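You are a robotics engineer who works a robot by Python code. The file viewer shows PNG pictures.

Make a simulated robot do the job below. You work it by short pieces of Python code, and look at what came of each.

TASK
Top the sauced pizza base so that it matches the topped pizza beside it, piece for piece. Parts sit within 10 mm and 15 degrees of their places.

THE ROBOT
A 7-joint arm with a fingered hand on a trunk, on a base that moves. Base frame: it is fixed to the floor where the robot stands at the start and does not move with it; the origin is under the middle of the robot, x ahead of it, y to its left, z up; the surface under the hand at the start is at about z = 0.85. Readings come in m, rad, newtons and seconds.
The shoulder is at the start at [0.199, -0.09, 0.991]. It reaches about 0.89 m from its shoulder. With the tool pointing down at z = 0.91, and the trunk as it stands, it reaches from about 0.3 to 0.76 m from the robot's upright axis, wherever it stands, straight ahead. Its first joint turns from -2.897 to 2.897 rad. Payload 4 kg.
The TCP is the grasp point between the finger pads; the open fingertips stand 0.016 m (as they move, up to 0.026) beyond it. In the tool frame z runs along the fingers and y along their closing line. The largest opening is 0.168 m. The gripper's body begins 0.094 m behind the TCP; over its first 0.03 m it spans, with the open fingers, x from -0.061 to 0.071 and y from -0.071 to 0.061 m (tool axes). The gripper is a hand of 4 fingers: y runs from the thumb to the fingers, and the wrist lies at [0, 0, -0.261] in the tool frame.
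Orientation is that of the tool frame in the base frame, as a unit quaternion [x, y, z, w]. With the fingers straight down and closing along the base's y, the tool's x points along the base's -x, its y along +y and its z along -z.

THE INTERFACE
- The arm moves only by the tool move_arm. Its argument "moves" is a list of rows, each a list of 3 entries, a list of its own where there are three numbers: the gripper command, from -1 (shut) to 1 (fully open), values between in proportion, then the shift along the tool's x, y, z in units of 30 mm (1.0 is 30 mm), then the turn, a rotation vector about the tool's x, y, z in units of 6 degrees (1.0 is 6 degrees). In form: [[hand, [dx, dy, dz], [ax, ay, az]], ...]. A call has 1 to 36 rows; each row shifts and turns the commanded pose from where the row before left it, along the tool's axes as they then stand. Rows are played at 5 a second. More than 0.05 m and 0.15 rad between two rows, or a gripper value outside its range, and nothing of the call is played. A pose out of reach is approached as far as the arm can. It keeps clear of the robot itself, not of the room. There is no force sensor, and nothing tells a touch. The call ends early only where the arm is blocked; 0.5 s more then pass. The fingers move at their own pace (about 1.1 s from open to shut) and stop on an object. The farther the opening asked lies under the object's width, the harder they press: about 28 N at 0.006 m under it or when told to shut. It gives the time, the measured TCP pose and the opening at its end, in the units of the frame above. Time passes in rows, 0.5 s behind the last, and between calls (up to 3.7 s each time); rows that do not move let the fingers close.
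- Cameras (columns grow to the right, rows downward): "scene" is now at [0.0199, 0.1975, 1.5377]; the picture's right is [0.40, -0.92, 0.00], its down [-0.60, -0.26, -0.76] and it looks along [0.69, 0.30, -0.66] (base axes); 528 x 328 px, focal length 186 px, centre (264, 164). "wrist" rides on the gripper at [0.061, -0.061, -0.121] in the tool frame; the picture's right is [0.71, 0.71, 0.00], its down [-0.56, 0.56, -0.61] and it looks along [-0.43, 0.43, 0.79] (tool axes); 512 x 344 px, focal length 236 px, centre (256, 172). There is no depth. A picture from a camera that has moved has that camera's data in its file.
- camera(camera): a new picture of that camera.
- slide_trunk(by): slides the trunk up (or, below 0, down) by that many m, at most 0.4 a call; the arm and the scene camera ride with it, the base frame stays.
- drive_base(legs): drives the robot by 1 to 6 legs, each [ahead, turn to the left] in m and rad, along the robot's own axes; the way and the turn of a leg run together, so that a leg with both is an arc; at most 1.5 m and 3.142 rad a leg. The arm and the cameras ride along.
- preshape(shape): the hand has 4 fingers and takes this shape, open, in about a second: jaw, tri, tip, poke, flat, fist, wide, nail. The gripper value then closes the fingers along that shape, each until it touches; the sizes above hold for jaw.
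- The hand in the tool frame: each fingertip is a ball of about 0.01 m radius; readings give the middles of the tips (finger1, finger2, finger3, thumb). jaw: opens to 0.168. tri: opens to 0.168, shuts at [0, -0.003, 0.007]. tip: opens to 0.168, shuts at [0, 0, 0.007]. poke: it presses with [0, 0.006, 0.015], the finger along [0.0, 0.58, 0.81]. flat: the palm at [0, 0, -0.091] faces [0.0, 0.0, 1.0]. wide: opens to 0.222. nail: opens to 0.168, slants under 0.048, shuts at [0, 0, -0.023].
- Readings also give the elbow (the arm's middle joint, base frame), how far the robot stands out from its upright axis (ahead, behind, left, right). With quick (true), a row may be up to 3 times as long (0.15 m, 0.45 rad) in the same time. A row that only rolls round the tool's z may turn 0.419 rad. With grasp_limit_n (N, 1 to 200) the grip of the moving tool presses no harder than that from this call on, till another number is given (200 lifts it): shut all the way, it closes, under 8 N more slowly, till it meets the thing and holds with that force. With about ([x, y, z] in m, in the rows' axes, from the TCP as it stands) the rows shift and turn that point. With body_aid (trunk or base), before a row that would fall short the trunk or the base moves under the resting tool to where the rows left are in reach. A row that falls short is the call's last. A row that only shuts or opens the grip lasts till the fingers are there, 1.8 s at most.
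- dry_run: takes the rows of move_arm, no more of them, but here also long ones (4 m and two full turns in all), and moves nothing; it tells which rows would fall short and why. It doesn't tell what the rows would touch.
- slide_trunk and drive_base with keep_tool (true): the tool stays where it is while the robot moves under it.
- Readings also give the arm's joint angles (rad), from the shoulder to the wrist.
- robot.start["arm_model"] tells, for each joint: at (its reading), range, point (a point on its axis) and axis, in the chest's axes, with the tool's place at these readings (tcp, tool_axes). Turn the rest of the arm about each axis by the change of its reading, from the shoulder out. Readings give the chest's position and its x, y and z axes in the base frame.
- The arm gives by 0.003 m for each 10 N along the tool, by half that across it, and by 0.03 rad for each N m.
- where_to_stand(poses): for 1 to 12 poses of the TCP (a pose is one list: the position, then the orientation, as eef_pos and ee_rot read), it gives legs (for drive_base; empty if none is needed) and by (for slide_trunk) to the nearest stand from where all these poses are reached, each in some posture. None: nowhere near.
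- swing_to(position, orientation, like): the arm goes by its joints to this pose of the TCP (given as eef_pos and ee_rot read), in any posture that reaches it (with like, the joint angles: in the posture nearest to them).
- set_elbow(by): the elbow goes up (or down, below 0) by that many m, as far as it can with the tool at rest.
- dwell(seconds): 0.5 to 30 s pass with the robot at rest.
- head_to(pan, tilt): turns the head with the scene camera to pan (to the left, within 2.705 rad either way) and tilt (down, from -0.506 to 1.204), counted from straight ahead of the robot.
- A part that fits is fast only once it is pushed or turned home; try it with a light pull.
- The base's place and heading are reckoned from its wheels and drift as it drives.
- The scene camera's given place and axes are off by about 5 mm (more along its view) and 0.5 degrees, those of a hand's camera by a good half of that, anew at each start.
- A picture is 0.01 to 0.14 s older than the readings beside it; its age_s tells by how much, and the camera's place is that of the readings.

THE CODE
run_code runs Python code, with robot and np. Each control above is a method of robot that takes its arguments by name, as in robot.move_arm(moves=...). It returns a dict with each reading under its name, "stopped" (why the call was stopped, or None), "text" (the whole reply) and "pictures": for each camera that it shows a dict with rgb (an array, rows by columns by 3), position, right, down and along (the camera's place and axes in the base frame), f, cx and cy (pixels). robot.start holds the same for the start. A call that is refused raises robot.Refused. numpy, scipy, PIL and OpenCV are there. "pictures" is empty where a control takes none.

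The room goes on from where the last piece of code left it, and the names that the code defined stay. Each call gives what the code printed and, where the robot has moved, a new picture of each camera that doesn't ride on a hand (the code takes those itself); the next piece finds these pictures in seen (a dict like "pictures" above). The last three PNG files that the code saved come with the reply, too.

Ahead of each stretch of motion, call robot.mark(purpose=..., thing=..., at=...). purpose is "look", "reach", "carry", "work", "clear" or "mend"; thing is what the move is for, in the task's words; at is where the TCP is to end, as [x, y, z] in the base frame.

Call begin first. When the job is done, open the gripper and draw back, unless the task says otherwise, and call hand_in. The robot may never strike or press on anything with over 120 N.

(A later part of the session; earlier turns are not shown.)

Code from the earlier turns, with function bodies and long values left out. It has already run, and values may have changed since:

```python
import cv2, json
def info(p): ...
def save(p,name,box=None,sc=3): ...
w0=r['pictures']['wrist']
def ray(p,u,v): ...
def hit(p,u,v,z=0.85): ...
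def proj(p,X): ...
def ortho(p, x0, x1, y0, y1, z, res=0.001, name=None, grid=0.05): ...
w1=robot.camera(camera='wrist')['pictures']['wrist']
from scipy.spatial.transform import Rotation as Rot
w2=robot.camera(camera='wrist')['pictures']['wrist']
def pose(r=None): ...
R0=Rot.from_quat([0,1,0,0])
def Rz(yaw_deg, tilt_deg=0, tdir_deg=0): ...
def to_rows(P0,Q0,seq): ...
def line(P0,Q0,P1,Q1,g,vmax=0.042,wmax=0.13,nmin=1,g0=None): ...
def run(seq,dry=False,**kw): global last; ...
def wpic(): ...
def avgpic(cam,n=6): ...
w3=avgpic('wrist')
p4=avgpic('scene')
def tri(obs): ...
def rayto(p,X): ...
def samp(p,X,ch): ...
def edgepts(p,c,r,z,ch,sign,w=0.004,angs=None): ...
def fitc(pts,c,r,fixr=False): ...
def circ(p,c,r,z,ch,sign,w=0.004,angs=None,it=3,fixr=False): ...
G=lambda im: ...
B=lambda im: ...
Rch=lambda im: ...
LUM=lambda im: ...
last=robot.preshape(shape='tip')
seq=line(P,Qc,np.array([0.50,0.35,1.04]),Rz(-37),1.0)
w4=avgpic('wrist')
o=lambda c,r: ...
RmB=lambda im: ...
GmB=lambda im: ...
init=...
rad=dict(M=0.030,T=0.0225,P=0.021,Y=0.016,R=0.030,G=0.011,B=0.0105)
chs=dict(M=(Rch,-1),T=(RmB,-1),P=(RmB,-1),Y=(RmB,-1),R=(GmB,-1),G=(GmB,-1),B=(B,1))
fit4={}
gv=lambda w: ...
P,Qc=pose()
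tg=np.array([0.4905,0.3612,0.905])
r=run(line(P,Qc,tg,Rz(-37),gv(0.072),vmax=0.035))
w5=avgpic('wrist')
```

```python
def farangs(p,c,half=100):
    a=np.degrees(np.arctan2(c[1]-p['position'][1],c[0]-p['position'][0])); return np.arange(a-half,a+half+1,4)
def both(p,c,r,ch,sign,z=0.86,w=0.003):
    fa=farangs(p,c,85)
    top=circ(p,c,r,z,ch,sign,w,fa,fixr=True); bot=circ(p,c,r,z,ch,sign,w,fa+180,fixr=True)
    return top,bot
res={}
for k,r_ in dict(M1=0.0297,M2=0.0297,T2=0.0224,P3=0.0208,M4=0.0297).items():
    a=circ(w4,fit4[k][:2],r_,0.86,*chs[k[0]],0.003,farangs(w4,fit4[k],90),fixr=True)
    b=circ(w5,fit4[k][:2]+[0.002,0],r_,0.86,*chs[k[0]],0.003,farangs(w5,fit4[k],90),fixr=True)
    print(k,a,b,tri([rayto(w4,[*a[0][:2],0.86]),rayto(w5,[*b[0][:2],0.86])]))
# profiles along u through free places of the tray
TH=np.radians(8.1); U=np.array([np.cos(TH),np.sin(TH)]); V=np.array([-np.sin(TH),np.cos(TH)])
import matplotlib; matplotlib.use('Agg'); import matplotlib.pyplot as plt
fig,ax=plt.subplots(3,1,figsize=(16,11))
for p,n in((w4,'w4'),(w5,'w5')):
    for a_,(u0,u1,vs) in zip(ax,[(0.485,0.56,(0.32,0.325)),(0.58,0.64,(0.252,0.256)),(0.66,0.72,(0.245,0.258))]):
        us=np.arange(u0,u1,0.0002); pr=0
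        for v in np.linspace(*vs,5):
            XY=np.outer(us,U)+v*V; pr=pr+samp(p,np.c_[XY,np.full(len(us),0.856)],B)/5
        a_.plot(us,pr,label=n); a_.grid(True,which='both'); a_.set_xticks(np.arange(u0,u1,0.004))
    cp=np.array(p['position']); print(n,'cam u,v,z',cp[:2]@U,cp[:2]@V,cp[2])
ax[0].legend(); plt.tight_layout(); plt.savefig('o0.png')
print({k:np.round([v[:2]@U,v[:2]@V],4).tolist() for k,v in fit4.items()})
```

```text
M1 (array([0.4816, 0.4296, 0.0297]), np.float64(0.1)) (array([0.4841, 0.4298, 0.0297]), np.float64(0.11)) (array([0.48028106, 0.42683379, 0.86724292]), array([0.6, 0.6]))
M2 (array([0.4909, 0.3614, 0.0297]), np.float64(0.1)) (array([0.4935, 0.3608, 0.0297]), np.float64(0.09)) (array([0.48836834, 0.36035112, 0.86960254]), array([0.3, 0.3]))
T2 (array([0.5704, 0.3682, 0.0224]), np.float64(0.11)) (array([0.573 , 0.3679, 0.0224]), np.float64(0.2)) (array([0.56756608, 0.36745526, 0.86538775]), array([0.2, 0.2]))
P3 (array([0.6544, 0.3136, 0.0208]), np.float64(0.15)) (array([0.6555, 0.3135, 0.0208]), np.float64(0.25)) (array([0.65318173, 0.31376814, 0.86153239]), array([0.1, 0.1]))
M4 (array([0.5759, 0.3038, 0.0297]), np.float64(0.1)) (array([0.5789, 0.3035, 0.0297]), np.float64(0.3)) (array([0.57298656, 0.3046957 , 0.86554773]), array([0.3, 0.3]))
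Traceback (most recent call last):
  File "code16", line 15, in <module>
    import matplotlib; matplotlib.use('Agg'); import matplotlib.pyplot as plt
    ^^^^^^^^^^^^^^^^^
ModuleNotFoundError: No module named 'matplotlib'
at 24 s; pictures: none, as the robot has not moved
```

```python
rr=robot.camera(camera='wrist'); print(rr['text'])
P,Qc=pose(rr); cp=rr['pictures']['wrist']
print(Qc.inv().apply(np.array(cp['position'])-P))
print(Qc.inv().apply(np.array([cp['right'],cp['down'],cp['along']])))
last=rr
run(line(P,Qc,np.array([0.4908,0.3607,0.8715]),Rz(-37),gv(0.068),vmax=0.012),dry=True);
```

```text
taken
Traceback (most recent call last):
  File "code17", line 3, in <module>
    P,Qc=pose(rr); cp=rr['pictures']['wrist']
         ~~~~^^^^
  File "code8", line 5, in pose
    return np.array(r['eef_pos'],float),Rot.from_quat(r['ee_rot'])
                    ~^^^^^^^^^^^
KeyError: 'eef_pos'
at 24 s; pictures: none, as the robot has not moved
```

```python
def camR(p): return Rot.from_matrix(np.array([p['right'],p['down'],p['along']]).T)
CAM_T=np.array([0.0612,-0.0612,-0.1213]); CAM_R=R0.inv()*camR(w0)
def tool_from_cam(p):
    R=camR(p)*CAM_R.inv(); return np.array(p['position'])-R.apply(CAM_T),R
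def yawof(R): return np.round((R*R0.inv()).as_euler('xyz',degrees=True),2)
for w in (w0,w1,w2,w3,w4,w5):
    a,b=tool_from_cam(w); print(np.round(a,4),yawof(b))
last=r
P,Qc=pose(); print(P,yawof(Qc))
run(line(P,Qc,np.array([0.4908,0.3607,0.8715]),Rz(-37),gv(0.068),vmax=0.012),dry=True);
```

```text
[0.3368 0.1898 1.1083] [0. 0. 0.]
[0.2613 0.5274 1.1077] [-0.02  0.05  9.02]
[0.3583 0.5425 1.1084] [-0.11 -0.02  9.08]
[0.4358 0.8865 1.0189] [-0.17  0.12  9.01]
[0.4966 0.3486 1.0405] [ -0.21   0.29 -37.19]
[0.4887 0.3602 0.9058] [ -0.19   0.25 -37.1 ]
[0.4891 0.3609 0.9059] [ -0.15   0.07 -37.09]
every row is in reach
fingertips at the last pose, as now bent (base frame): [[0.392, 0.437, 0.884], [0.52, 0.4, 0.865], [0.59, 0.287, 0.883], [0.462, 0.324, 0.864]]
at 24 s; pictures: scene
```

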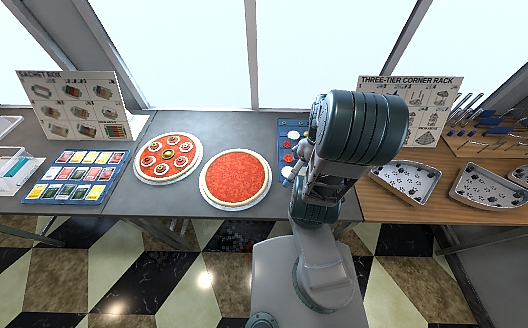

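```python
tg=np.array([0.491,0.3608,0.8715])
r=run(line(P,Qc,tg,Rz(-37),gv(0.068),vmax=0.012)); print(r['fingertips'])
w6=wpic(); save(w6,'w1.png',(120,40,400,260),4)
r=robot.move_arm(moves=[[-1,[0,0,0],[0,0,0]]],grasp_limit_n=5); last=r; print(r['text'])
w7=wpic(); save(w7,'w0.png',(120,40,400,260),4)
```

```text
t 24.8 pos [0.4916 0.361  0.8716] err mm [0.6 0.2 0.1] rot err deg 0.18 open 0.0678 stopped None q [-0.169, 0.346, -0.089, 2.564, 0.0, 0.665, -0.942] chest z 1.0706
[[0.1241, 0.0004, -0.0126], [0.0003, 0.0435, 0.0067], [-0.1238, -0.0005, -0.0131], [-0.0004, -0.0425, 0.0061]]
time_s: 25.6
eef_pos: [0.4915, 0.3611, 0.8718]
ee_rot: [0.318, 0.948, 0.001, 0.002]
opening: 0.0556
shape: tip
fingertips: [[0.1241, 0.0004, -0.0126], [0.0002, 0.0387, 0.0077], [-0.1238, -0.0005, -0.0131], [0.0003, -0.0366, 0.0068]]
joint angles: [-0.169, 0.346, -0.093, 2.566, -0.002, 0.665, -0.942]
elbow: [0.2832, 0.364, 1.3346]
joints allow a turn about the tool's z of: [4.189, -1.92]
trunk travel left (down, up): [-0.555, 0.035]
robot x, y, heading: [0.0584, 0.3006, 0.157]
stands out: [0.541, 0.259, 0.267, 0.267]
chest position: [0.0559, 0.3021, 1.0705]
chest axes: [[0.9875, 0.1579, 0.0001], [-0.1579, 0.9875, -0.0001], [-0.0001, 0.0001, 1.0]]
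head pan, tilt: [0.0, 0.949]
at 26 s; pictures: scene, w1.png, w0.png
```

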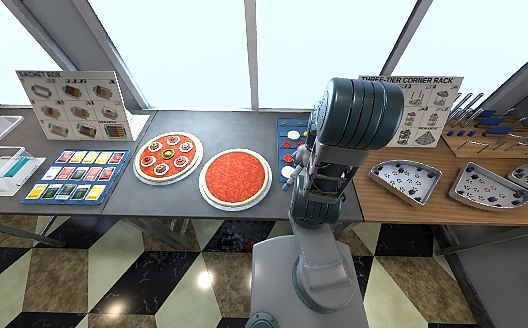

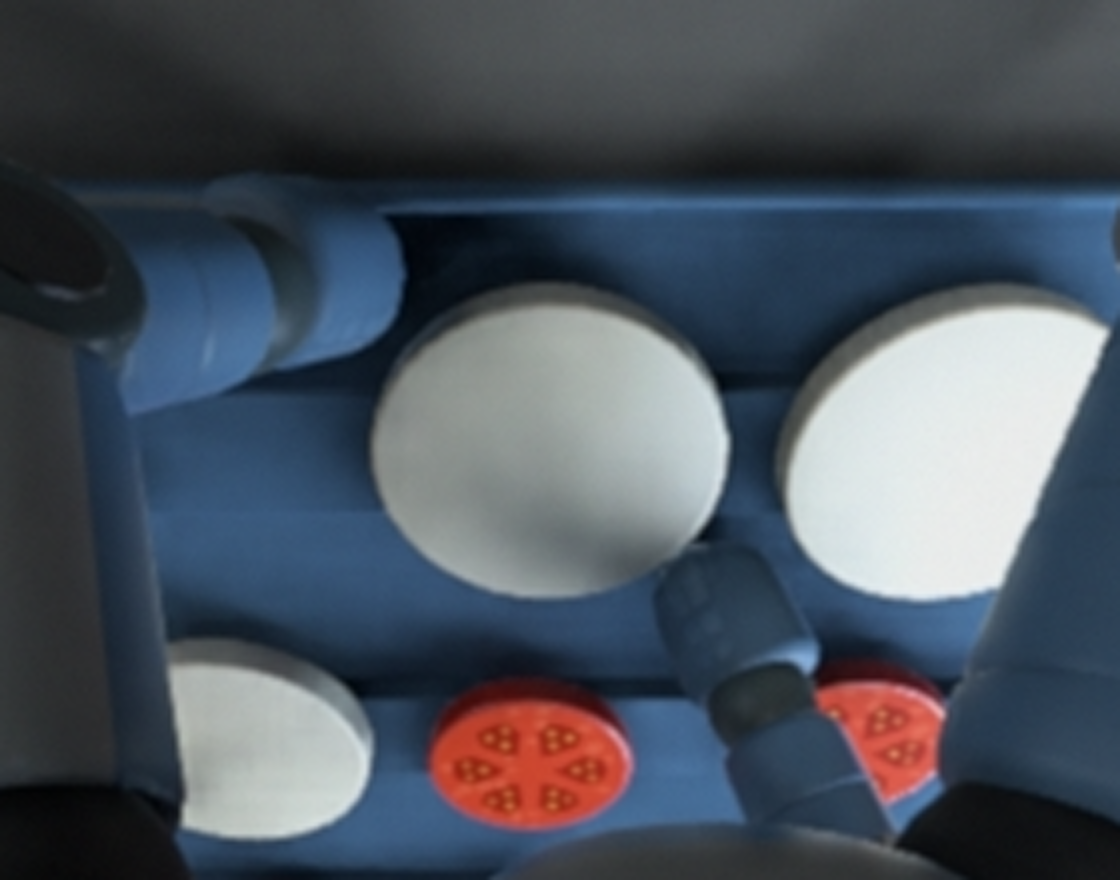

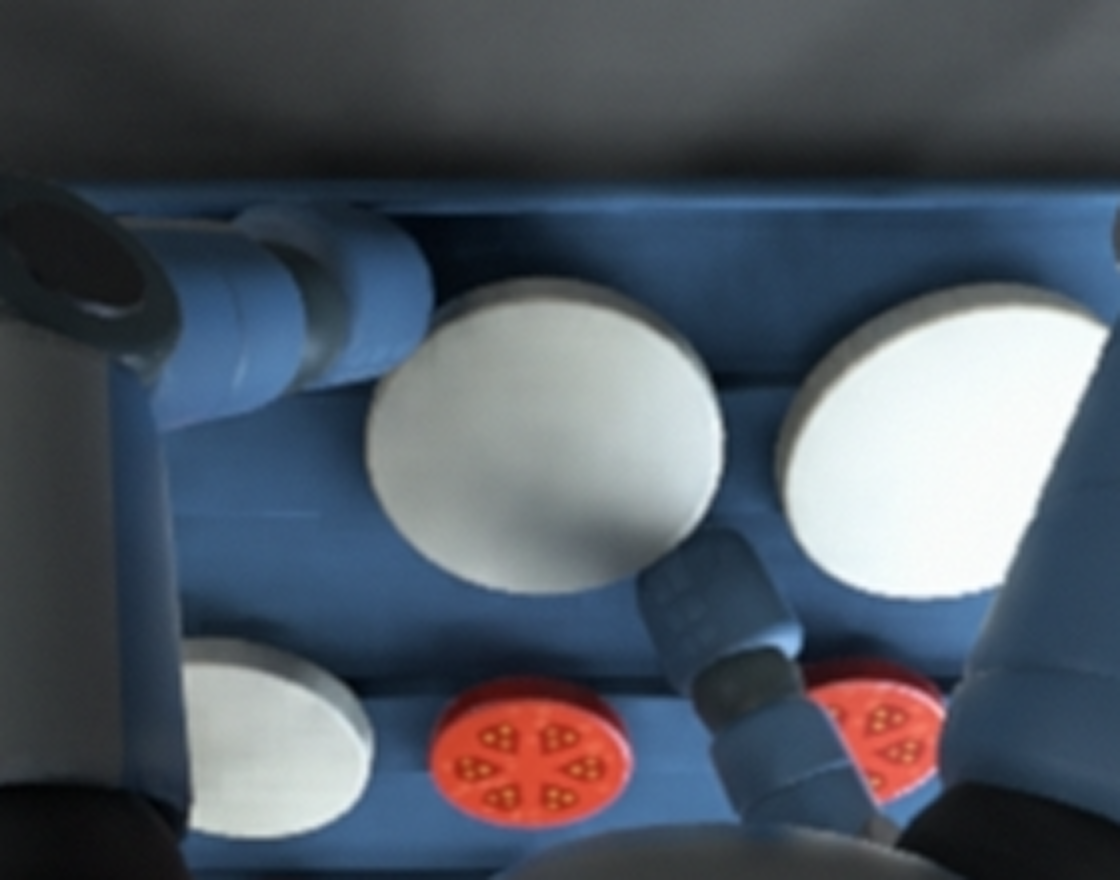

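```python
def toolcam(p):
    q=dict(p); M=CAM_R.as_matrix()
    # frame: tool x, -tool y.. use a right-handed z-up frame F=diag(1,-1,-1) of the tool
    F=np.diag([1,-1,-1.]); q['position']=F@CAM_T; q['right']=F@M[:,0]; q['down']=F@M[:,1]; q['along']=F@M[:,2]; return q
def inhand(p,rtrue,ch,sign,z0=-0.009,w=0.005,half=130,c0=(0,0),show=None):
    q=toolcam(p); a=farangs(q,c0,half)
    a=a[(np.abs(((a-90+180)%360)-180)>22)&(np.abs(((a+90+180)%360)-180)>28)]
    f,e=circ(q,c0,rtrue,z0,ch,sign,w,a,it=4)
    c=q['position']; k=rtrue/f[2]; X=c+(np.array([f[0],f[1],z0])-c)*k
    X0=np.array([f[0],f[1],z0])
    return np.round(X*[1,-1,-1],4),np.round(X0*[1,-1,-1],4),f[2],e
for w in (w5,w6,w7):
    print(inhand(w,0.029,Rch,-1,z0=-0.009 if w is not w5 else -0.043,half=100))
for k,r_ in dict(M1=0.029,T2=0.022).items():
    for w in (w4,w5,w6):
        f,e=circ(w,fit4[k][:2]+[0.002,0],r_,0.863,*chs[k[0]],0.004,farangs(w,fit4[k],105)); print(k,f,e)
```

```text
(array([-0.0023,  0.0021,  0.0419]), array([-0.0027,  0.0025,  0.043 ]), np.float64(0.0292), np.float64(0.09))
(array([0.0001, 0.0009, 0.0072]), array([-0.0007,  0.0018,  0.009 ]), np.float64(0.0294), np.float64(0.09))
(array([-0.0001, -0.    ,  0.0077]), array([-0.0007,  0.0006,  0.009 ]), np.float64(0.0293), np.float64(0.1))
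M1 [0.481  0.4288 0.0293] 0.1
M1 [0.4827 0.4284 0.0291] 0.09
M1 [0.4866 0.4285 0.026 ] 0.32
T2 [0.5692 0.368  0.0219] 0.11
T2 [0.5705 0.3675 0.0216] 0.11
T2 [0.571  0.3683 0.0218] 0.1
at 26 s; pictures: none, as the robot has not moved
```

```python
def arc(P0,Q0,P1,Q1,zc,gfun,v0=0.005,v1=0.003,vmax=0.042,up=0.012,dn=0.012,fil=0.06,wmax=0.125,k0=0.75,k1=0.5):
    P0=np.array(P0,float);P1=np.array(P1,float)
    A=np.array([*P0[:2],zc]);Bq=np.array([*P1[:2],zc]); D=np.linalg.norm(Bq-A); e=(Bq-A)/max(D,1e-9); f=min(fil,D/2)
    a0=np.array([*P0[:2],min(zc,P0[2]+up)]); b1=np.array([*P1[:2],min(zc,P1[2]+dn)])
    t=np.linspace(0,1,60)[:,None]
    bez=lambda a,b,c:(1-t)**2*a+2*t*(1-t)*b+t*t*c
    lin=lambda a,b:a+(b-a)*t
    pts=np.vstack([lin(P0,a0),bez(a0,A,A+e*f),lin(A+e*f,Bq-e*f),bez(Bq-e*f,Bq,b1),lin(b1,P1)])
    s=np.r_[0,np.cumsum(np.linalg.norm(np.diff(pts,axis=0),axis=1))]; L=s[-1]
    rv=(Q0.inv()*Q1).as_rotvec(); ang=np.linalg.norm(rv)
    vm=min(vmax,wmax*D/max(ang,1e-6))
    # time along the path
    ss=np.linspace(0,L,800); v=np.minimum.reduce([np.full_like(ss,vm),v0+k0*ss,v1+k1*(L-ss)])
    T=np.r_[0,np.cumsum(np.diff(ss)/(0.5*(v[1:]+v[:-1])))]; n=int(np.ceil(T[-1]))
    out=[]
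    for i in range(1,n+1):
        si=np.interp(T[-1]*i/n,T,ss); p=np.array([np.interp(si,s,pts[:,j]) for j in range(3)])
        h=np.clip((p-A)[:2]@e[:2]/max(D,1e-9),0,1) if D>1e-6 else i/n
        out.append((gfun(h) if callable(gfun) else gfun,p,Q0*Rot.from_rotvec(rv*h)))
    return out
C=np.array([0.4326,0.642])
def place(th): return C+0.0825*np.array([np.cos(np.radians(th)),np.sin(np.radians(th))])
P,Qc=pose()
tg=np.array([*place(128.1),0.90])
seq=arc(P,Qc,tg,Rz(-52),0.93,-1,dn=0.004); print(len(seq))
d=run(seq,dry=True)
if 'every row is in reach' in d['text']:
    robot.mark(purpose='carry',thing='mozzarella slice 1',at=[*place(128.1).tolist(),0.879])
    r=run(seq); print(r['fingertips'])
    w8=avgpic('wrist',3); save(w8,'w0.png',None,2.5)
    print(inhand(w8,0.029,B,-1,half=100))
    ortho(w8,0.26,0.60,0.47,0.81,0.86,0.0004,'o0.png'); ortho(w2,0.26,0.60,0.47,0.81,0.86,0.0004,'o1.png');
```

```text
16
every row is in reach
fingertips at the last pose, as now bent (base frame): [[0.305, 0.806, 0.913], [0.411, 0.731, 0.893], [0.457, 0.61, 0.913], [0.352, 0.685, 0.894]]
t 29.1 pos [0.3797 0.7076 0.8997] err mm [-2.   0.7 -0.3] rot err deg 0.31 open 0.0553 stopped None q [-0.979, 0.248, 0.154, 2.142, -0.007, 0.848, 0.23] chest z 1.0702
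[[0.1023, 0.0004, 0.0019], [0.0003, 0.036, 0.0069], [-0.1025, 0.0003, 0.0031], [0.0007, -0.0353, 0.0062]]
noise 6.464728721953225
(array([-0.0008,  0.0002,  0.0077]), array([-0.0014,  0.0008,  0.009 ]), np.float64(0.0293), np.float64(0.08))
at 29 s; pictures: scene, w0.png, o0.png, o1.png
```

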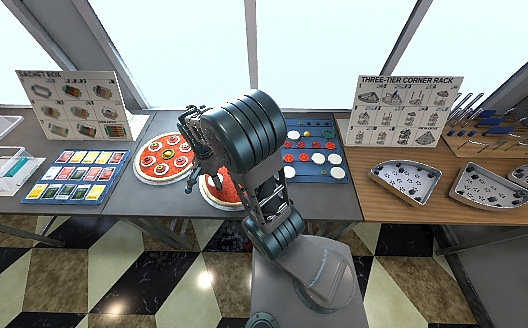

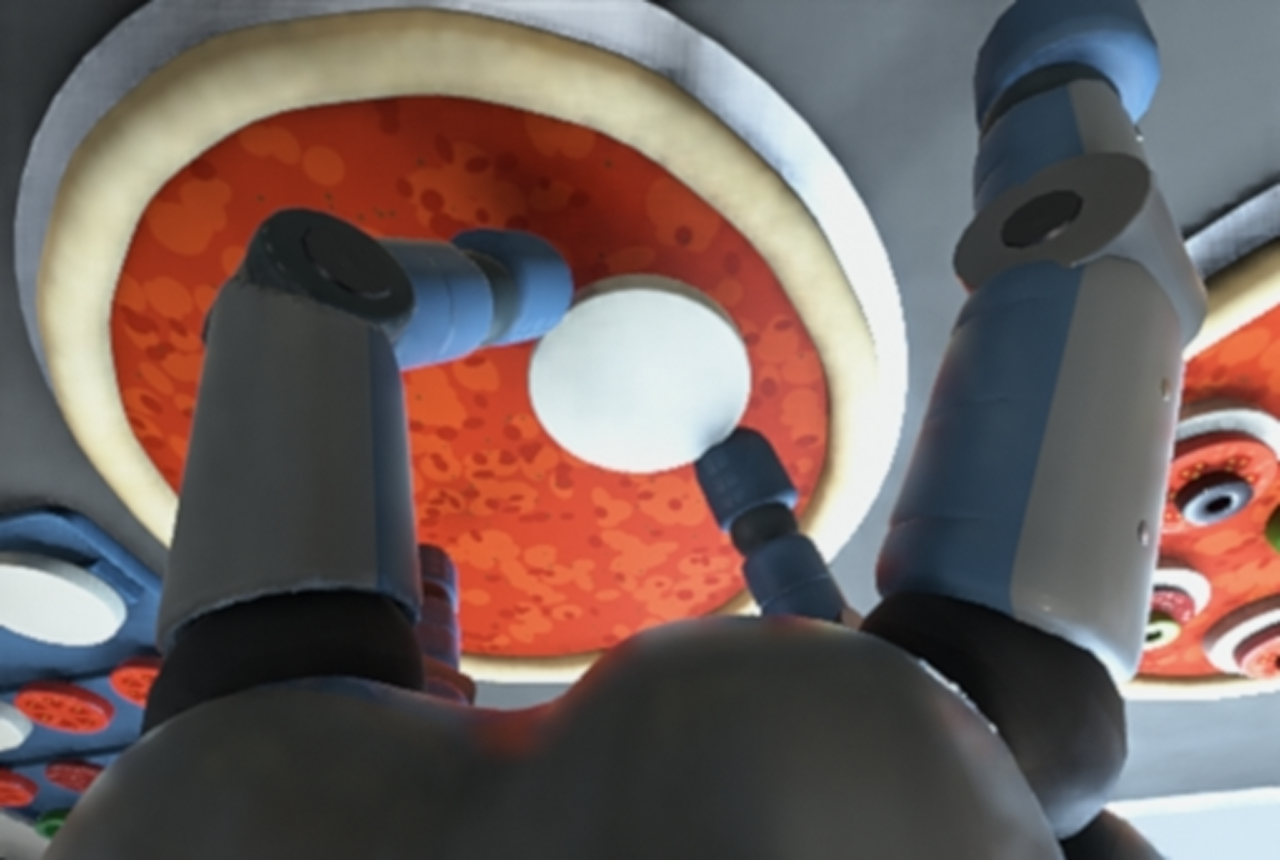

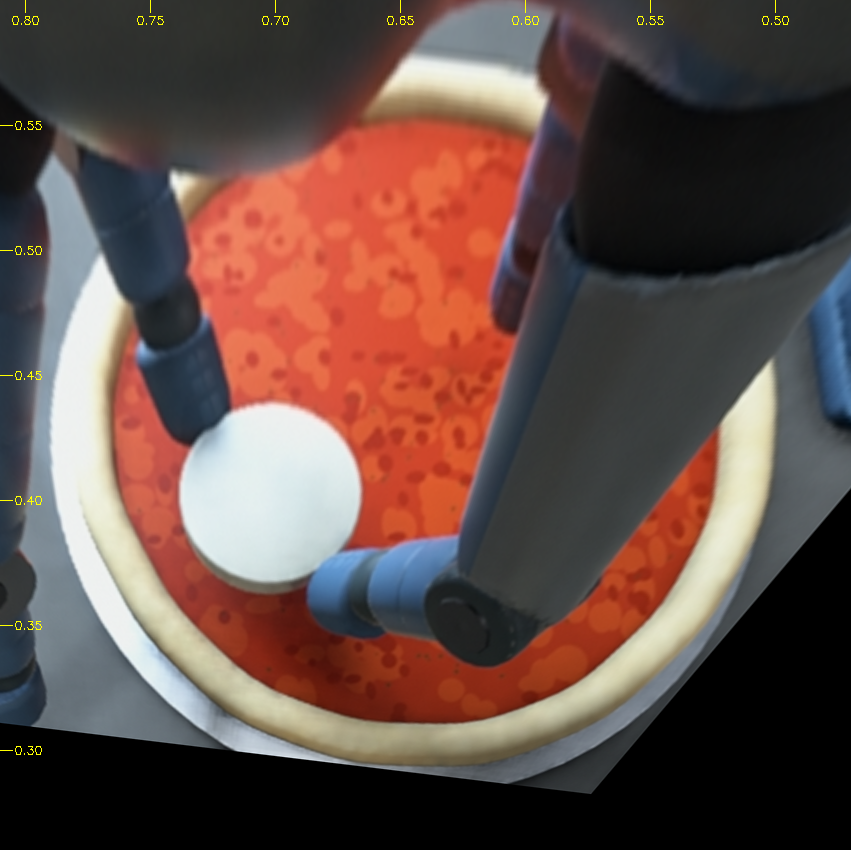

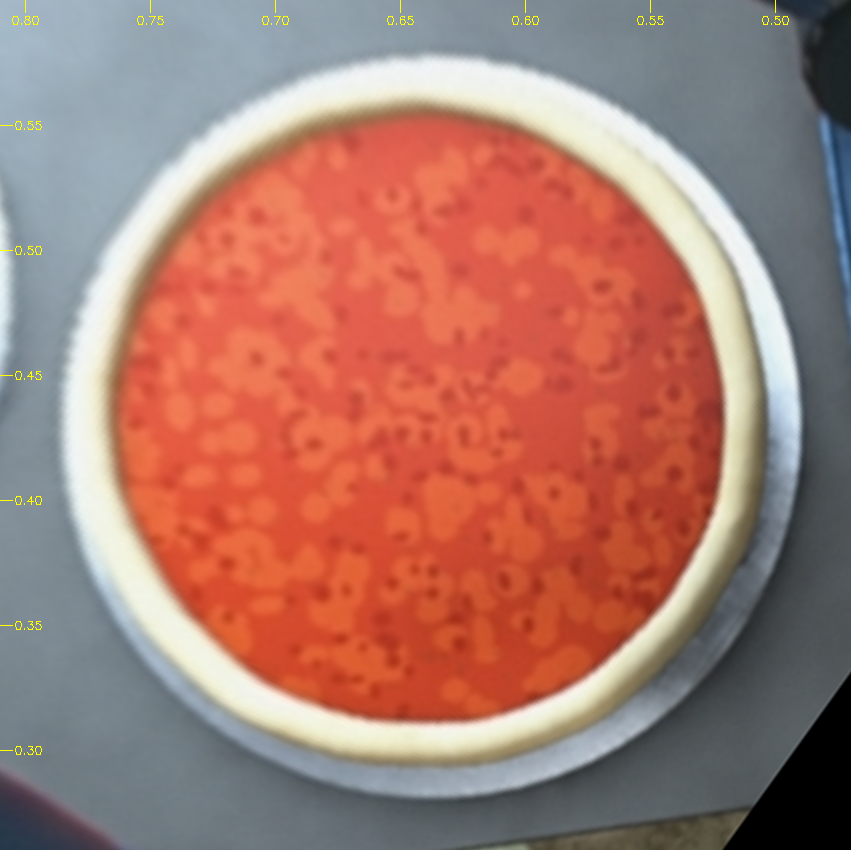

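```python
def hp(im):
    g=im[...,1].astype(np.float32); g=cv2.GaussianBlur(g,(0,0),2); return g-cv2.GaussianBlur(g,(0,0),12)
def saucemask(im):
    f=im.astype(float); m=((f[...,0]>1.45*f[...,1])&(f[...,0]>1.6*f[...,2])&(f[...,0]>110)).astype(np.uint8)
    return cv2.erode(m,np.ones((25,25),np.uint8))
def register(pa,pb,z=0.86):
    a=ortho(pa,0.26,0.60,0.47,0.81,z,0.0004); b=ortho(pb,0.26,0.60,0.47,0.81,z,0.0004)
    ma=saucemask(a); mb=saucemask(b); A=hp(a);Bb=hp(b); src=[];dst=[]
    for r_ in range(60,790,20):
        for c_ in range(60,790,20):
            h=22
            if ma[r_-h:r_+h,c_-h:c_+h].min()==0 or mb[r_,c_]==0: continue
            m=cv2.matchTemplate(Bb[r_-h-18:r_+h+18,c_-h-18:c_+h+18],A[r_-h:r_+h,c_-h:c_+h],cv2.TM_CCOEFF_NORMED)
            i,j=np.unravel_index(m.argmax(),m.shape)
            if m.max()>0.75 and 0<i<36 and 0<j<36:
                di=0.5*(m[i-1,j]-m[i+1,j])/(m[i-1,j]-2*m[i,j]+m[i+1,j]); dj=0.5*(m[i,j-1]-m[i,j+1])/(m[i,j-1]-2*m[i,j]+m[i,j+1])
                src.append((0.60-r_*0.0004,0.81-c_*0.0004)); dst.append((0.60-(r_+i+di-18)*0.0004,0.81-(c_+j+dj-18)*0.0004))
    src=np.array(src);dst=np.array(dst)
    M,inl=cv2.estimateAffinePartial2D(src*1000,dst*1000,ransacReprojThreshold=1.0)
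    sc=np.hypot(M[0,0],M[1,0]); ha=pa['position'][2]-z; hb=pb['position'][2]-z
    dz=(1/sc-1)/(1/ha-1/hb)
    zs=[tri([rayto(pa,[*s_,z]),rayto(pb,[*d_,z])])[0][2] for s_,d_ in zip(src,dst)]
    print(len(src),inl.sum(),'scale',round(sc,4),'rot',round(np.degrees(np.arctan2(M[1,0],M[0,0])),2),'z by scale',round(z+dz,4),'z by rays',round(np.median(zs),4),'shift mm',np.round((dst-src).mean(0)*1000,1))
register(w8,w2); register(w8,w1); register(w2,w1)
print(circ(w8,C,0.152,0.85,LUM,-1,0.005,angs=np.r_[np.arange(75,145,3),np.arange(-10,3,3),np.arange(-150,-135,3)],fixr=False))
ortho(w8,0.26,0.60,0.47,0.81,0.85,0.0004,'o0.png');
```

```text
126 126 scale 1.005 rot 0.08 z by scale 0.8586 z by rays 0.8581 shift mm [ 0.8 -1.9]
127 126 scale 1.0004 rot -0.09 z by scale 0.8599 z by rays 0.8574 shift mm [-0.5 -2.8]
540 531 scale 0.9963 rot -0.18 z by scale 0.1441 z by rays 0.856 shift mm [-1.1 -0.7]
(array([0.4337, 0.6414, 0.1531]), np.float64(0.06))
at 29 s; pictures: o0.png
```

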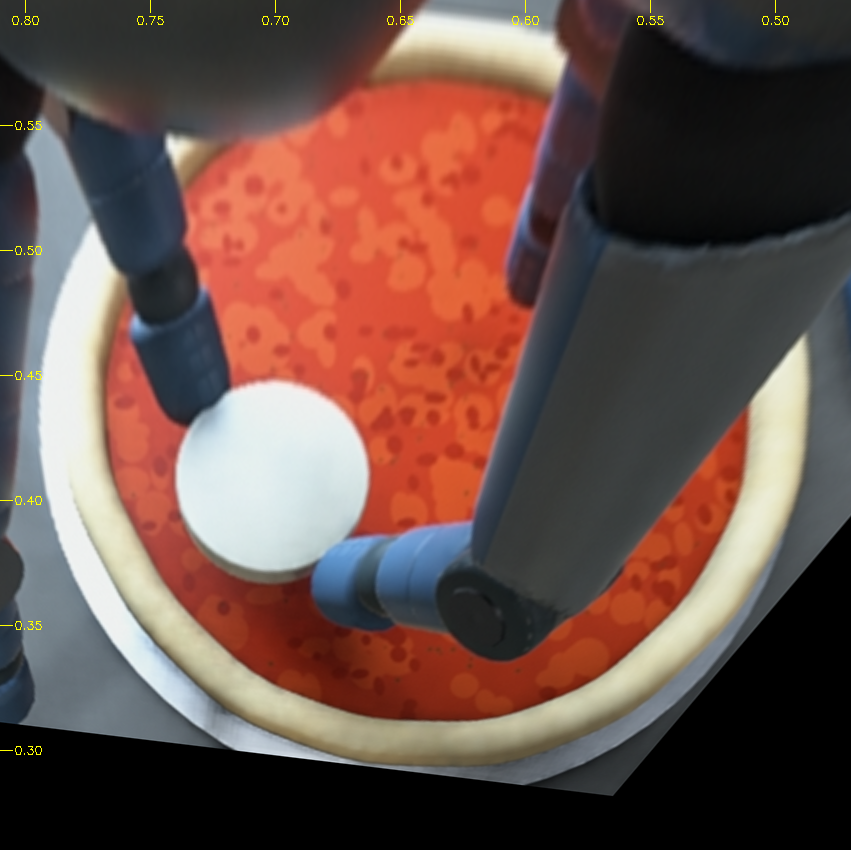

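```python
C=np.array([0.4328,0.6425])
P,Qc=pose()
tg=np.array([*place(128.1),0.8762])
r=run(line(P,Qc,tg,Rz(-52),-1,vmax=0.010)); print(r['fingertips'])
w9=wpic(); print(inhand(w9,0.029,B,-1,half=100)); save(w9,'w1.png',(120,40,400,260),4)
p5=avgpic('scene',3); ortho(p5,0.42,0.88,0.16,0.56,0.86,0.0005,'o0.png');
```

```text
t 30.2 pos [0.3823 0.7073 0.8777] err mm [ 0.4 -0.1  1.5] rot err deg 0.49 open 0.0552 stopped None q [-0.979, 0.244, 0.209, 2.162, 0.002, 0.766, 0.236] chest z 1.0703
[[0.1023, 0.0004, 0.0019], [0.0003, 0.036, 0.0069], [-0.1025, 0.0003, 0.0031], [0.0007, -0.0353, 0.0062]]
(array([-0.0004, -0.0001,  0.0072]), array([-0.0013,  0.0007,  0.009 ]), np.float64(0.0294), np.float64(0.09))
noise 1.0687967843114774
at 30 s; pictures: scene, w1.png, o0.png
```

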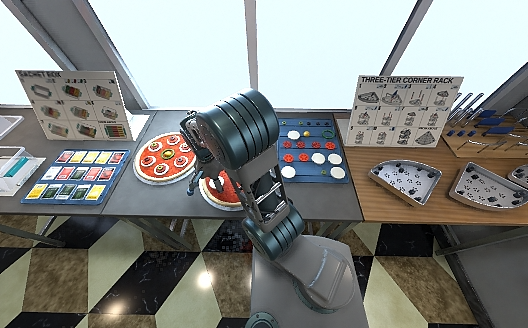

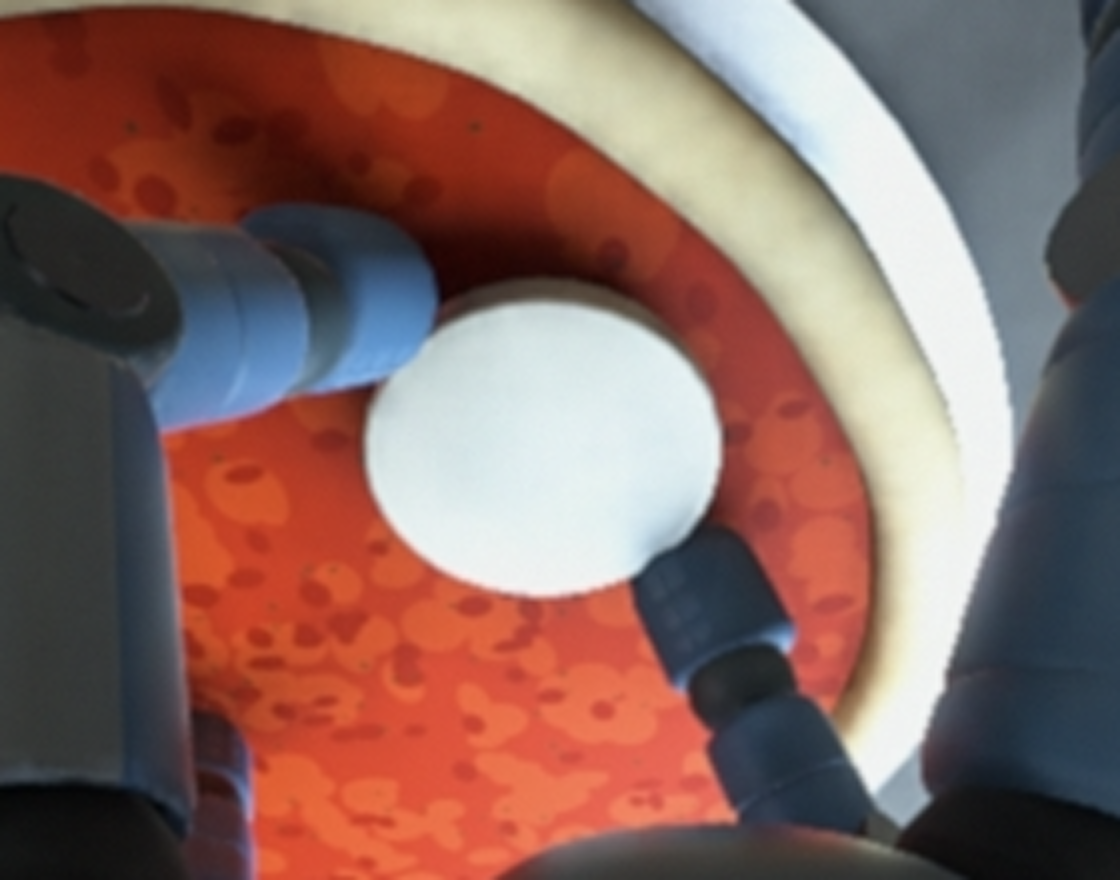

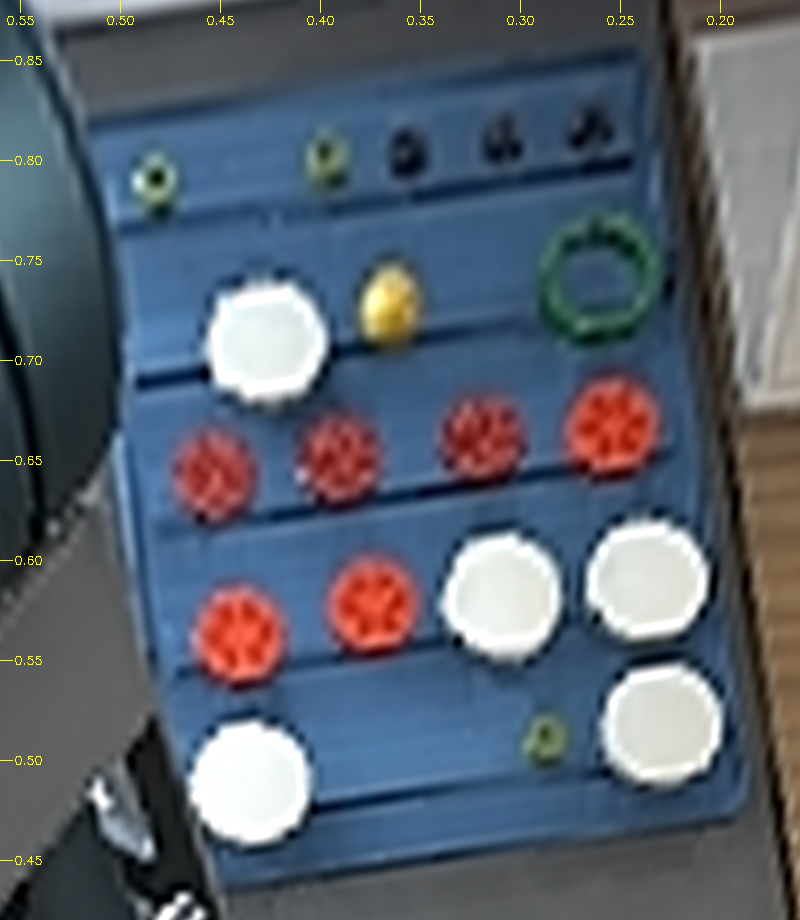

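```python
ZT=dict(M=0.8638,T=0.8618,P=0.8608,G=0.863,B=0.863,R=0.863,Y=0.872)
RT=dict(M=0.029,T=0.022,P=0.0205,G=0.0105,B=0.0105,R=0.029,Y=0.015)
def locate(p,k,c,w=0.004,half=95):
    t=k[0]; a=farangs(p,c,half); z=ZT[t]; r_=RT[t]+0.0002
    c=np.array(c,float)
    for ww in (w,0.0025,0.002):
        pts,st=edgepts(p,c,r_,z,*chs[t],ww,a); ok=st>0.3*np.median(st); q,e=fitc(pts[ok],c,r_,True); c=q[:2]
    d=np.abs(np.hypot(*(pts-c).T)-r_)
    return np.round(c,4),round(float(np.mean(d<0.0006)),2)
tray={}
for k,v in fit4.items():
    if k=='Y': tray[k]=np.array([0.7165,0.359])+[0.002,0.0006]; continue
    c,q=locate(w4,k,v[:2]-[0.002,0]); tray[k]=c+[0.002,0.0006]
    print(k,tray[k],q,[locate(w,k,tray[k]) for w in (w5,w7)] if k in('M1','M2','M4','T2','P3') else '')
tray.pop('M2')
corn=[np.array(c) for c in [(0.4368,0.4565),(0.4700,0.2050),(0.8470,0.238),(0.8100,0.5130)]]
def uv(p): return np.array([p@U,p@V]) if 'U' in globals() else None
TH=np.radians(8.1); U=np.array([np.cos(TH),np.sin(TH)]); V=np.array([-np.sin(TH),np.cos(TH)])
print({k:np.round(uv(v),3).tolist() for k,v in tray.items()})
for (c_,r_) in [(246,1104),(560,1067),(130,180),(805,90),(190,640),(868,500)]:
    print(np.round(uv(hit(w4,*proj(w4,[0.88-r_*0.0004,0.56-c_*0.0004,0.86]),0.857)[:2]+[0.002,0.0006]),4))
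```

```text
M1 [0.4828 0.4291] 1.0 [(array([0.4822, 0.4278]), 1.0), (array([0.4818, 0.4264]), 0.5)]
M2 [0.4921 0.3617] 1.0 [(array([0.4912, 0.3605]), 1.0), (array([0.4905, 0.3592]), 1.0)]
M3 [0.5132 0.2257] 0.6 
M4 [0.576  0.3047] 1.0 [(array([0.5747, 0.3045]), 0.77), (array([0.575 , 0.3034]), 0.67)]
M5 [0.5846 0.2332] 1.0 
M6 [0.7008 0.4222] 1.0 
T1 [0.5565 0.4347] 1.0 
T2 [0.5716 0.3687] 0.94 [(array([0.5711, 0.3677]), 0.92), (array([0.5715, 0.3672]), 0.94)]
T3 [0.6604 0.2501] 0.98 
P1 [0.6372 0.4468] 1.0 
P2 [0.6455 0.3846] 0.9 
P3 [0.6558 0.3142] 0.96 [(array([0.6543, 0.3137]), 0.98), (array([0.6527, 0.3135]), 0.54)]
R [0.7348 0.2569] 0.92 
G1 [0.5057 0.2822] 0.98 
G2 [0.7797 0.4759] 0.56 
G3 [0.7911 0.3915] 1.0 
B1 [0.7906 0.3516] 0.35 
B2 [0.7978 0.3061] 0.52 
B3 [0.8035 0.2632] 0.44 
{'M1': [0.538, 0.357], 'M3': [0.54, 0.151], 'M4': [0.613, 0.221], 'M5': [0.612, 0.149], 'M6': [0.753, 0.319], 'T1': [0.612, 0.352], 'T2': [0.618, 0.284], 'T3': [0.689, 0.155], 'P1': [0.694, 0.353], 'P2': [0.693, 0.29], 'P3': [0.694, 0.219], 'Y': [0.762, 0.255], 'R': [0.764, 0.151], 'G1': [0.54, 0.208], 'G2': [0.839, 0.361], 'G3': [0.838, 0.276], 'B1': [0.832, 0.237], 'B2': [0.833, 0.191], 'B3': [0.833, 0.147]}
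[0.5016 0.3967]
[0.4985 0.269 ]
[0.8777 0.3905]
[0.8753 0.1154]
[0.6903 0.3927]
[0.7077 0.1136]
at 30 s; pictures: none, as the robot has not moved
```

```python
for k in tray: tray[k]=tray[k]-[0.001,0.0009]
ribs=[0.540,0.614,0.689,0.762,0.835]
def ballz(q):
    u,v=uv(q); z=0.8528+0.010
    ds=[max(0,abs(u-x)-0.013) for x in ribs]+[max(0,u-0.499),max(0,0.874-u),max(0,v-0.116),max(0,0.390-v)]
    d=min(ds)
    return max(z,0.8568+np.sqrt(max(0,0.01**2-d*d))) if d<0.01 else z
def survey(k,yaws,margin=0.005,skip=()):
    c=tray[k]; r_=RT[k[0]]; out=[]
    for yw in yaws:
        ph=np.radians(yw+90); e=np.array([np.cos(ph),np.sin(ph)]); f=np.array([-e[1],e[0]])
        tips=[c+s*e*rr for s in(1,-1) for rr in (r_+0.008,r_+0.0085+margin)]
        side=[c+s*f*rr for s in(1,-1) for rr in (0.102,0.112)]
        cl=lambda pts:min((np.linalg.norm(t-tray[j])-RT[j[0]]-0.01,j) for t in pts for j in tray if j!=k and j not in skip)
        a=cl(tips);b=cl(side)
        out.append('%d: z%.4f tip %.0f %s side %.0f %s'%(yw,max(ballz(t) for t in tips)+0.007,a[0]*1000,a[1],b[0]*1000,b[1]))
    print(k); print('   '+'\n   '.join(out))
for k in ['M1','M3','M4','M5','M6']: survey(k,np.arange(-142,-20,10))
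```

```text
M1
   -142: z0.8738 tip 30 T1 side 26 T1
   -132: z0.8737 tip 22 T1 side 38 T1
   -122: z0.8719 tip 15 T1 side 51 T1
   -112: z0.8737 tip 8 T1 side 57 G1
   -102: z0.8738 tip 3 T1 side 39 G1
   -92: z0.8738 tip 0 T1 side 24 G1
   -82: z0.8738 tip -0 T1 side 16 G1
   -72: z0.8738 tip 2 T1 side 22 G1
   -62: z0.8738 tip 7 T1 side 9 M4
   -52: z0.8737 tip 13 T1 side 1 T2
   -42: z0.8720 tip 20 T1 side -17 T2
   -32: z0.8737 tip 28 T1 side -26 T2
   -22: z0.8738 tip 34 T1 side -9 T2
M3
   -142: z0.8738 tip 9 G1 side -15 M4
   -132: z0.8736 tip 15 M5 side -33 M4
   -122: z0.8709 tip 7 M5 side -27 M4
   -112: z0.8733 tip 1 M5 side -10 M4
   -102: z0.8738 tip -5 M5 side 7 M4
   -92: z0.8738 tip -9 M5 side 25 M4
   -82: z0.8738 tip -10 M5 side 25 G1
   -72: z0.8738 tip -8 M5 side 27 G1
   -62: z0.8738 tip -3 M5 side 32 G1
   -52: z0.8734 tip 3 M5 side 40 G1
   -42: z0.8708 tip 10 M5 side 37 M5
   -32: z0.8736 tip 16 G1 side 24 M5
   -22: z0.8738 tip 8 G1 side 12 M5
M4
   -142: z0.8732 tip 3 M5 side -15 M3
   -132: z0.8698 tip 10 M5 side -33 M3
   -122: z0.8698 tip 17 M5 side -27 M3
   -112: z0.8698 tip 17 P3 side -10 M3
   -102: z0.8698 tip 12 P3 side 2 M5
   -92: z0.8698 tip 8 P3 side -6 M5
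   -82: z0.8698 tip 7 P3 side -13 T1
   -72: z0.8698 tip 9 P3 side -5 M5
   -62: z0.8698 tip 12 G1 side 4 M5
   -52: z0.8698 tip 16 G1 side 2 T3
   -42: z0.8698 tip 14 T2 side -16 T3
   -32: z0.8698 tip 7 T2 side -30 T3
   -22: z0.8731 tip -0 T2 side -13 T3
M5
   -142: z0.8738 tip 3 M4 side -10 P3
   -132: z0.8738 tip 10 M4 side -26 P3
   -122: z0.8728 tip 7 M3 side -12 P3
   -112: z0.8698 tip 1 M3 side 5 P3
   -102: z0.8698 tip -5 M3 side 2 M4
   -92: z0.8698 tip -9 M3 side -6 M4
   -82: z0.8698 tip -10 M3 side -9 M4
   -72: z0.8698 tip -8 M3 side -5 M4
   -62: z0.8698 tip -3 M3 side 4 M4
   -52: z0.8698 tip 3 M3 side 15 G1
   -42: z0.8727 tip 10 M3 side -1 G1
   -32: z0.8738 tip 8 M4 side -11 G1
   -22: z0.8738 tip 1 M4 side -1 G1
M6
   -142: z0.8738 tip 5 Y side -11 G2
   -132: z0.8738 tip 2 P1 side 4 G2
   -122: z0.8722 tip -3 P1 side -11 P3
   -112: z0.8698 tip -5 P1 side -25 P3
   -102: z0.8698 tip -3 P1 side -9 P3
   -92: z0.8698 tip 1 P1 side 11 P3
   -82: z0.8702 tip 4 P2 side 14 Y
   -72: z0.8698 tip -2 P2 side 12 Y
   -62: z0.8698 tip -5 P2 side 16 Y
   -52: z0.8698 tip -6 P2 side 7 B1
   -42: z0.8721 tip -3 P2 side -13 B1
   -32: z0.8737 tip 2 P2 side -8 B1
   -22: z0.8738 tip 9 P2 side -12 G3
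at 30 s; pictures: none, as the robot has not moved
```

```python
NAMES=dict(M='mozzarella slice',T='tomato slice',P='pepperoni slice',G='green olive',B='black olive',R='pepper ring',Y='yellow half tomato')
log={}
def check(seq):
    P0,Q0=pose(); d=robot.dry_run(moves=to_rows(P0,Q0,seq))
    if 'every row is in reach' not in d['text']: raise RuntimeError(d['text'])
def brief(r): print('tips',r['fingertips'])
def go_pick(k,yaw,z,wopen,wclose=None,wrel=None,zc=0.92,tilt=0,tdir=0,close=True,limit=5,prev='',up=0.014):
    global last
    P,Qc=pose(); tg=np.array([*tray[k],z]); Q1=Rz(yaw,tilt,tdir)
    wr=wrel or wopen
    seq=arc(P,Qc,tg,Q1,zc,lambda h:gv(wr if h<0.12 else wopen),up=up,dn=0.016)
    if wrel: seq=[(gv(wrel),P,Qc)]+seq
    check(seq)
    robot.mark(purpose='reach',thing=NAMES[k[0]]+(' (after letting go of the last piece)' if wrel else ''),at=tg.tolist())
    if close: seq=seq+[seq[-1]]+[(gv(wclose) if wclose is not None else -1,seq[-1][1],seq[-1][2])]
    r=run(seq,grasp_limit_n=limit); brief(r)
    w=wpic(); log[k+'pick']=(r,w); save(w,'w0.png',(110,30,410,270),3)
    return r,w
r,w=go_pick('M1',-122,0.872,0.068,wclose=0.052,wrel=0.068)
print(inhand(w,0.029,Rch,-1,half=100))
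p=avgpic('scene',2); ortho(p,0.26,0.88,0.16,0.82,0.862,0.0007,'o0.png');
```

```text
t 35.3 pos [0.4827 0.4292 0.872 ] err mm [0.9 1.  0. ] rot err deg 0.36 open 0.0567 stopped None q [-0.62, 0.77, 0.021, 2.44, 0.003, 0.681, 0.56] chest z 1.0709
tips [[0.1239, 0.0002, -0.0119], [-0.0007, 0.0371, 0.0061], [-0.124, 0.0, -0.0124], [0.0, -0.0365, 0.0061]]
(array([ 0.0002, -0.0004,  0.0072]), array([-0.0006,  0.0004,  0.009 ]), np.float64(0.0294), np.float64(0.09))
noise 1.065553321334193
at 35 s; pictures: scene, w0.png, o0.png
```

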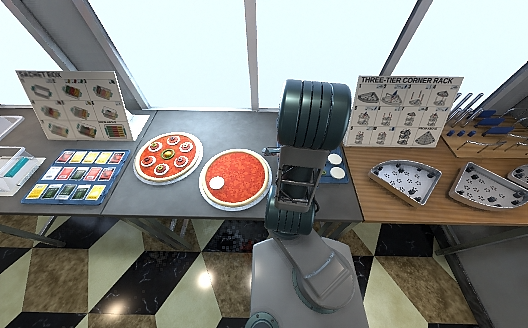

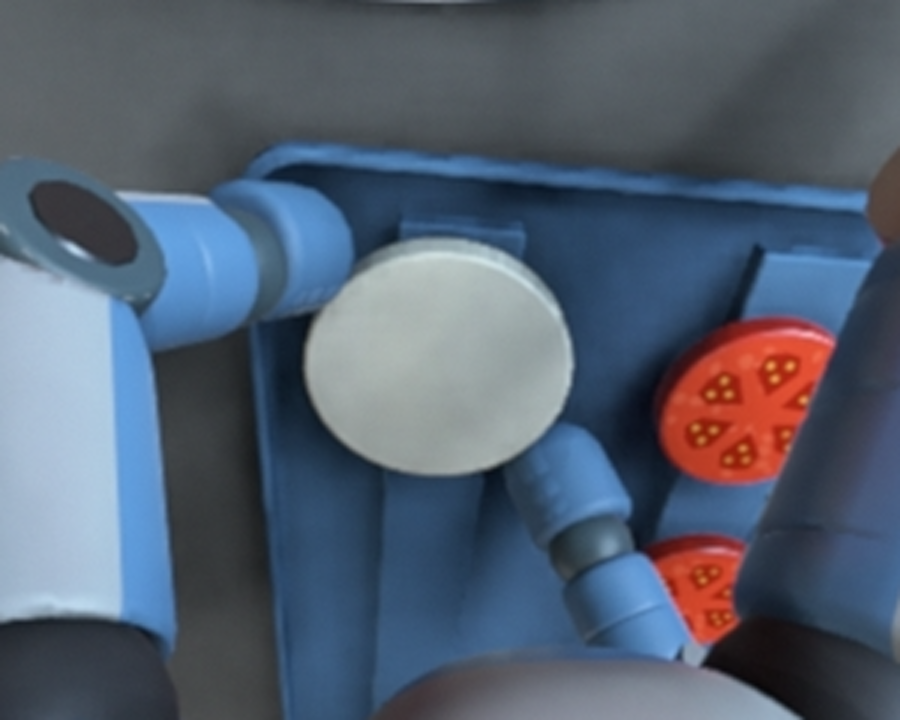

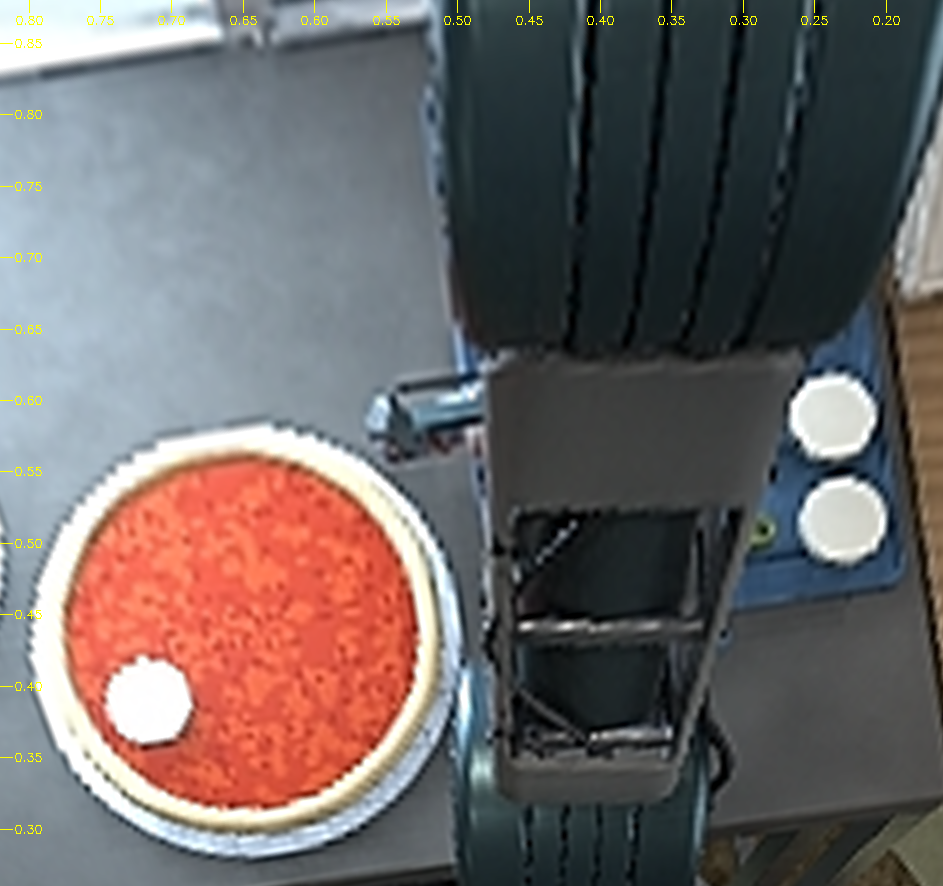

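```python
def go_place(k,xy,yaw,z,g,off=(0,0),zc=0.922,tilt=0,tdir=0,up=0.014):
    P,Qc=pose(); Q1=Rz(yaw,tilt,tdir)
    o_=Q1.apply([off[0],off[1],0]); tg=np.array([xy[0]-o_[0],xy[1]-o_[1],z])
    seq=arc(P,Qc,tg,Q1,zc,g,up=up,dn=0.016); check(seq)
    robot.mark(purpose='carry',thing=NAMES[k[0]],at=tg.tolist())
    r=run(seq); brief(r)
    w=wpic(); log[k+'place']=(r,w); save(w,'w0.png',(110,0,410,270),3)
    return r,w
def held_at(r,w,rt,ch,sign,z0=-0.009,half=100):
    X,X0,rr,e=inhand(w,rt,ch,sign,z0=z0,half=half); P,Qc=pose(r); Pc,Rc=tool_from_cam(w)
    print('in hand',X,'r',rr,'e',e); return 0.5*(P+Qc.apply(X)+Pc+Rc.apply(X))
r,w=go_place('M1',place(68.1),-112,0.8762,gv(0.052))
X=held_at(r,w,0.029,B,-1); print(X,np.round((X[:2]-place(68.1))*1000,1))
```

```text
t 38.6 pos [0.4658 0.7187 0.8777] err mm [ 2.2 -0.3  1.5] rot err deg 0.47 open 0.0557 stopped None q [-0.983, 0.407, 0.417, 1.859, -0.012, 0.866, 1.127] chest z 1.0709
tips [[0.1015, -0.0003, 0.0027], [-0.0008, 0.0358, 0.0065], [-0.102, 0.0001, 0.0021], [0.0002, -0.0364, 0.0063]]
in hand [ 0.0002 -0.0003  0.0068] r 0.0295 e 0.01
[0.46512112 0.71920539 0.87014212] [1.5 0.2]
at 39 s; pictures: scene, w0.png
```

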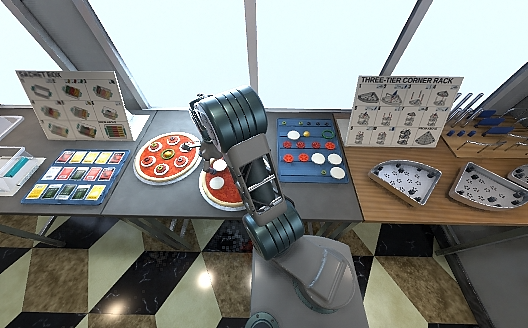

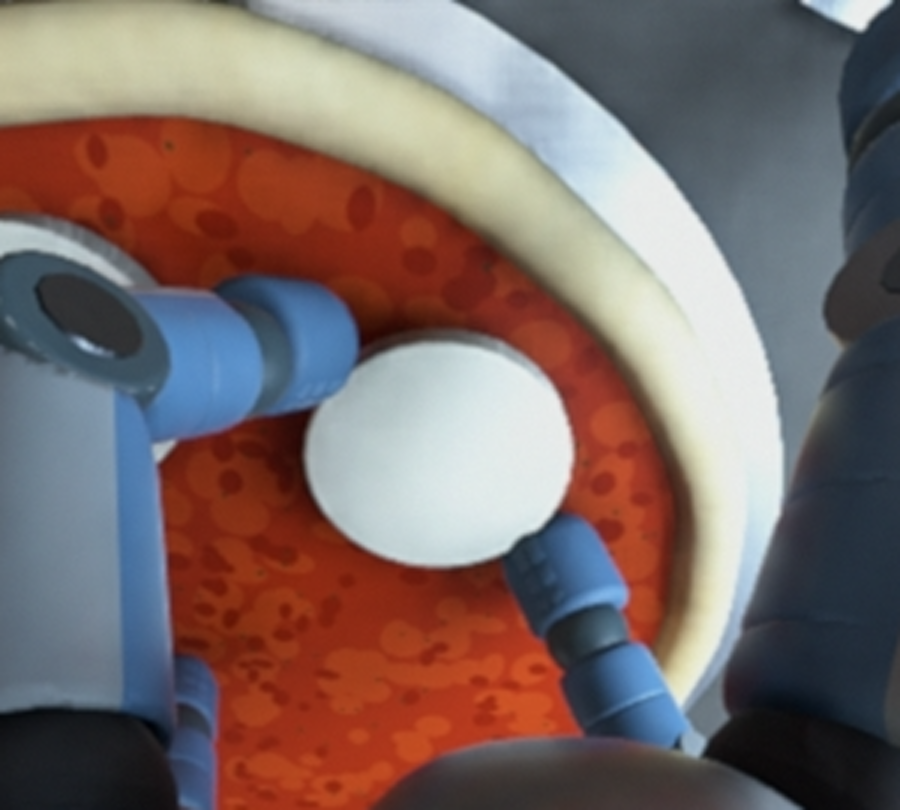

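```python
p=seen['scene']
ortho(p,0.3,1.0,-0.2,0.4,0.88,0.0008,'o0.png'); ortho(w4,0.3,1.0,-0.2,0.4,0.88,0.0008,'o1.png');
```

```text
at 39 s; pictures: o0.png, o1.png
```

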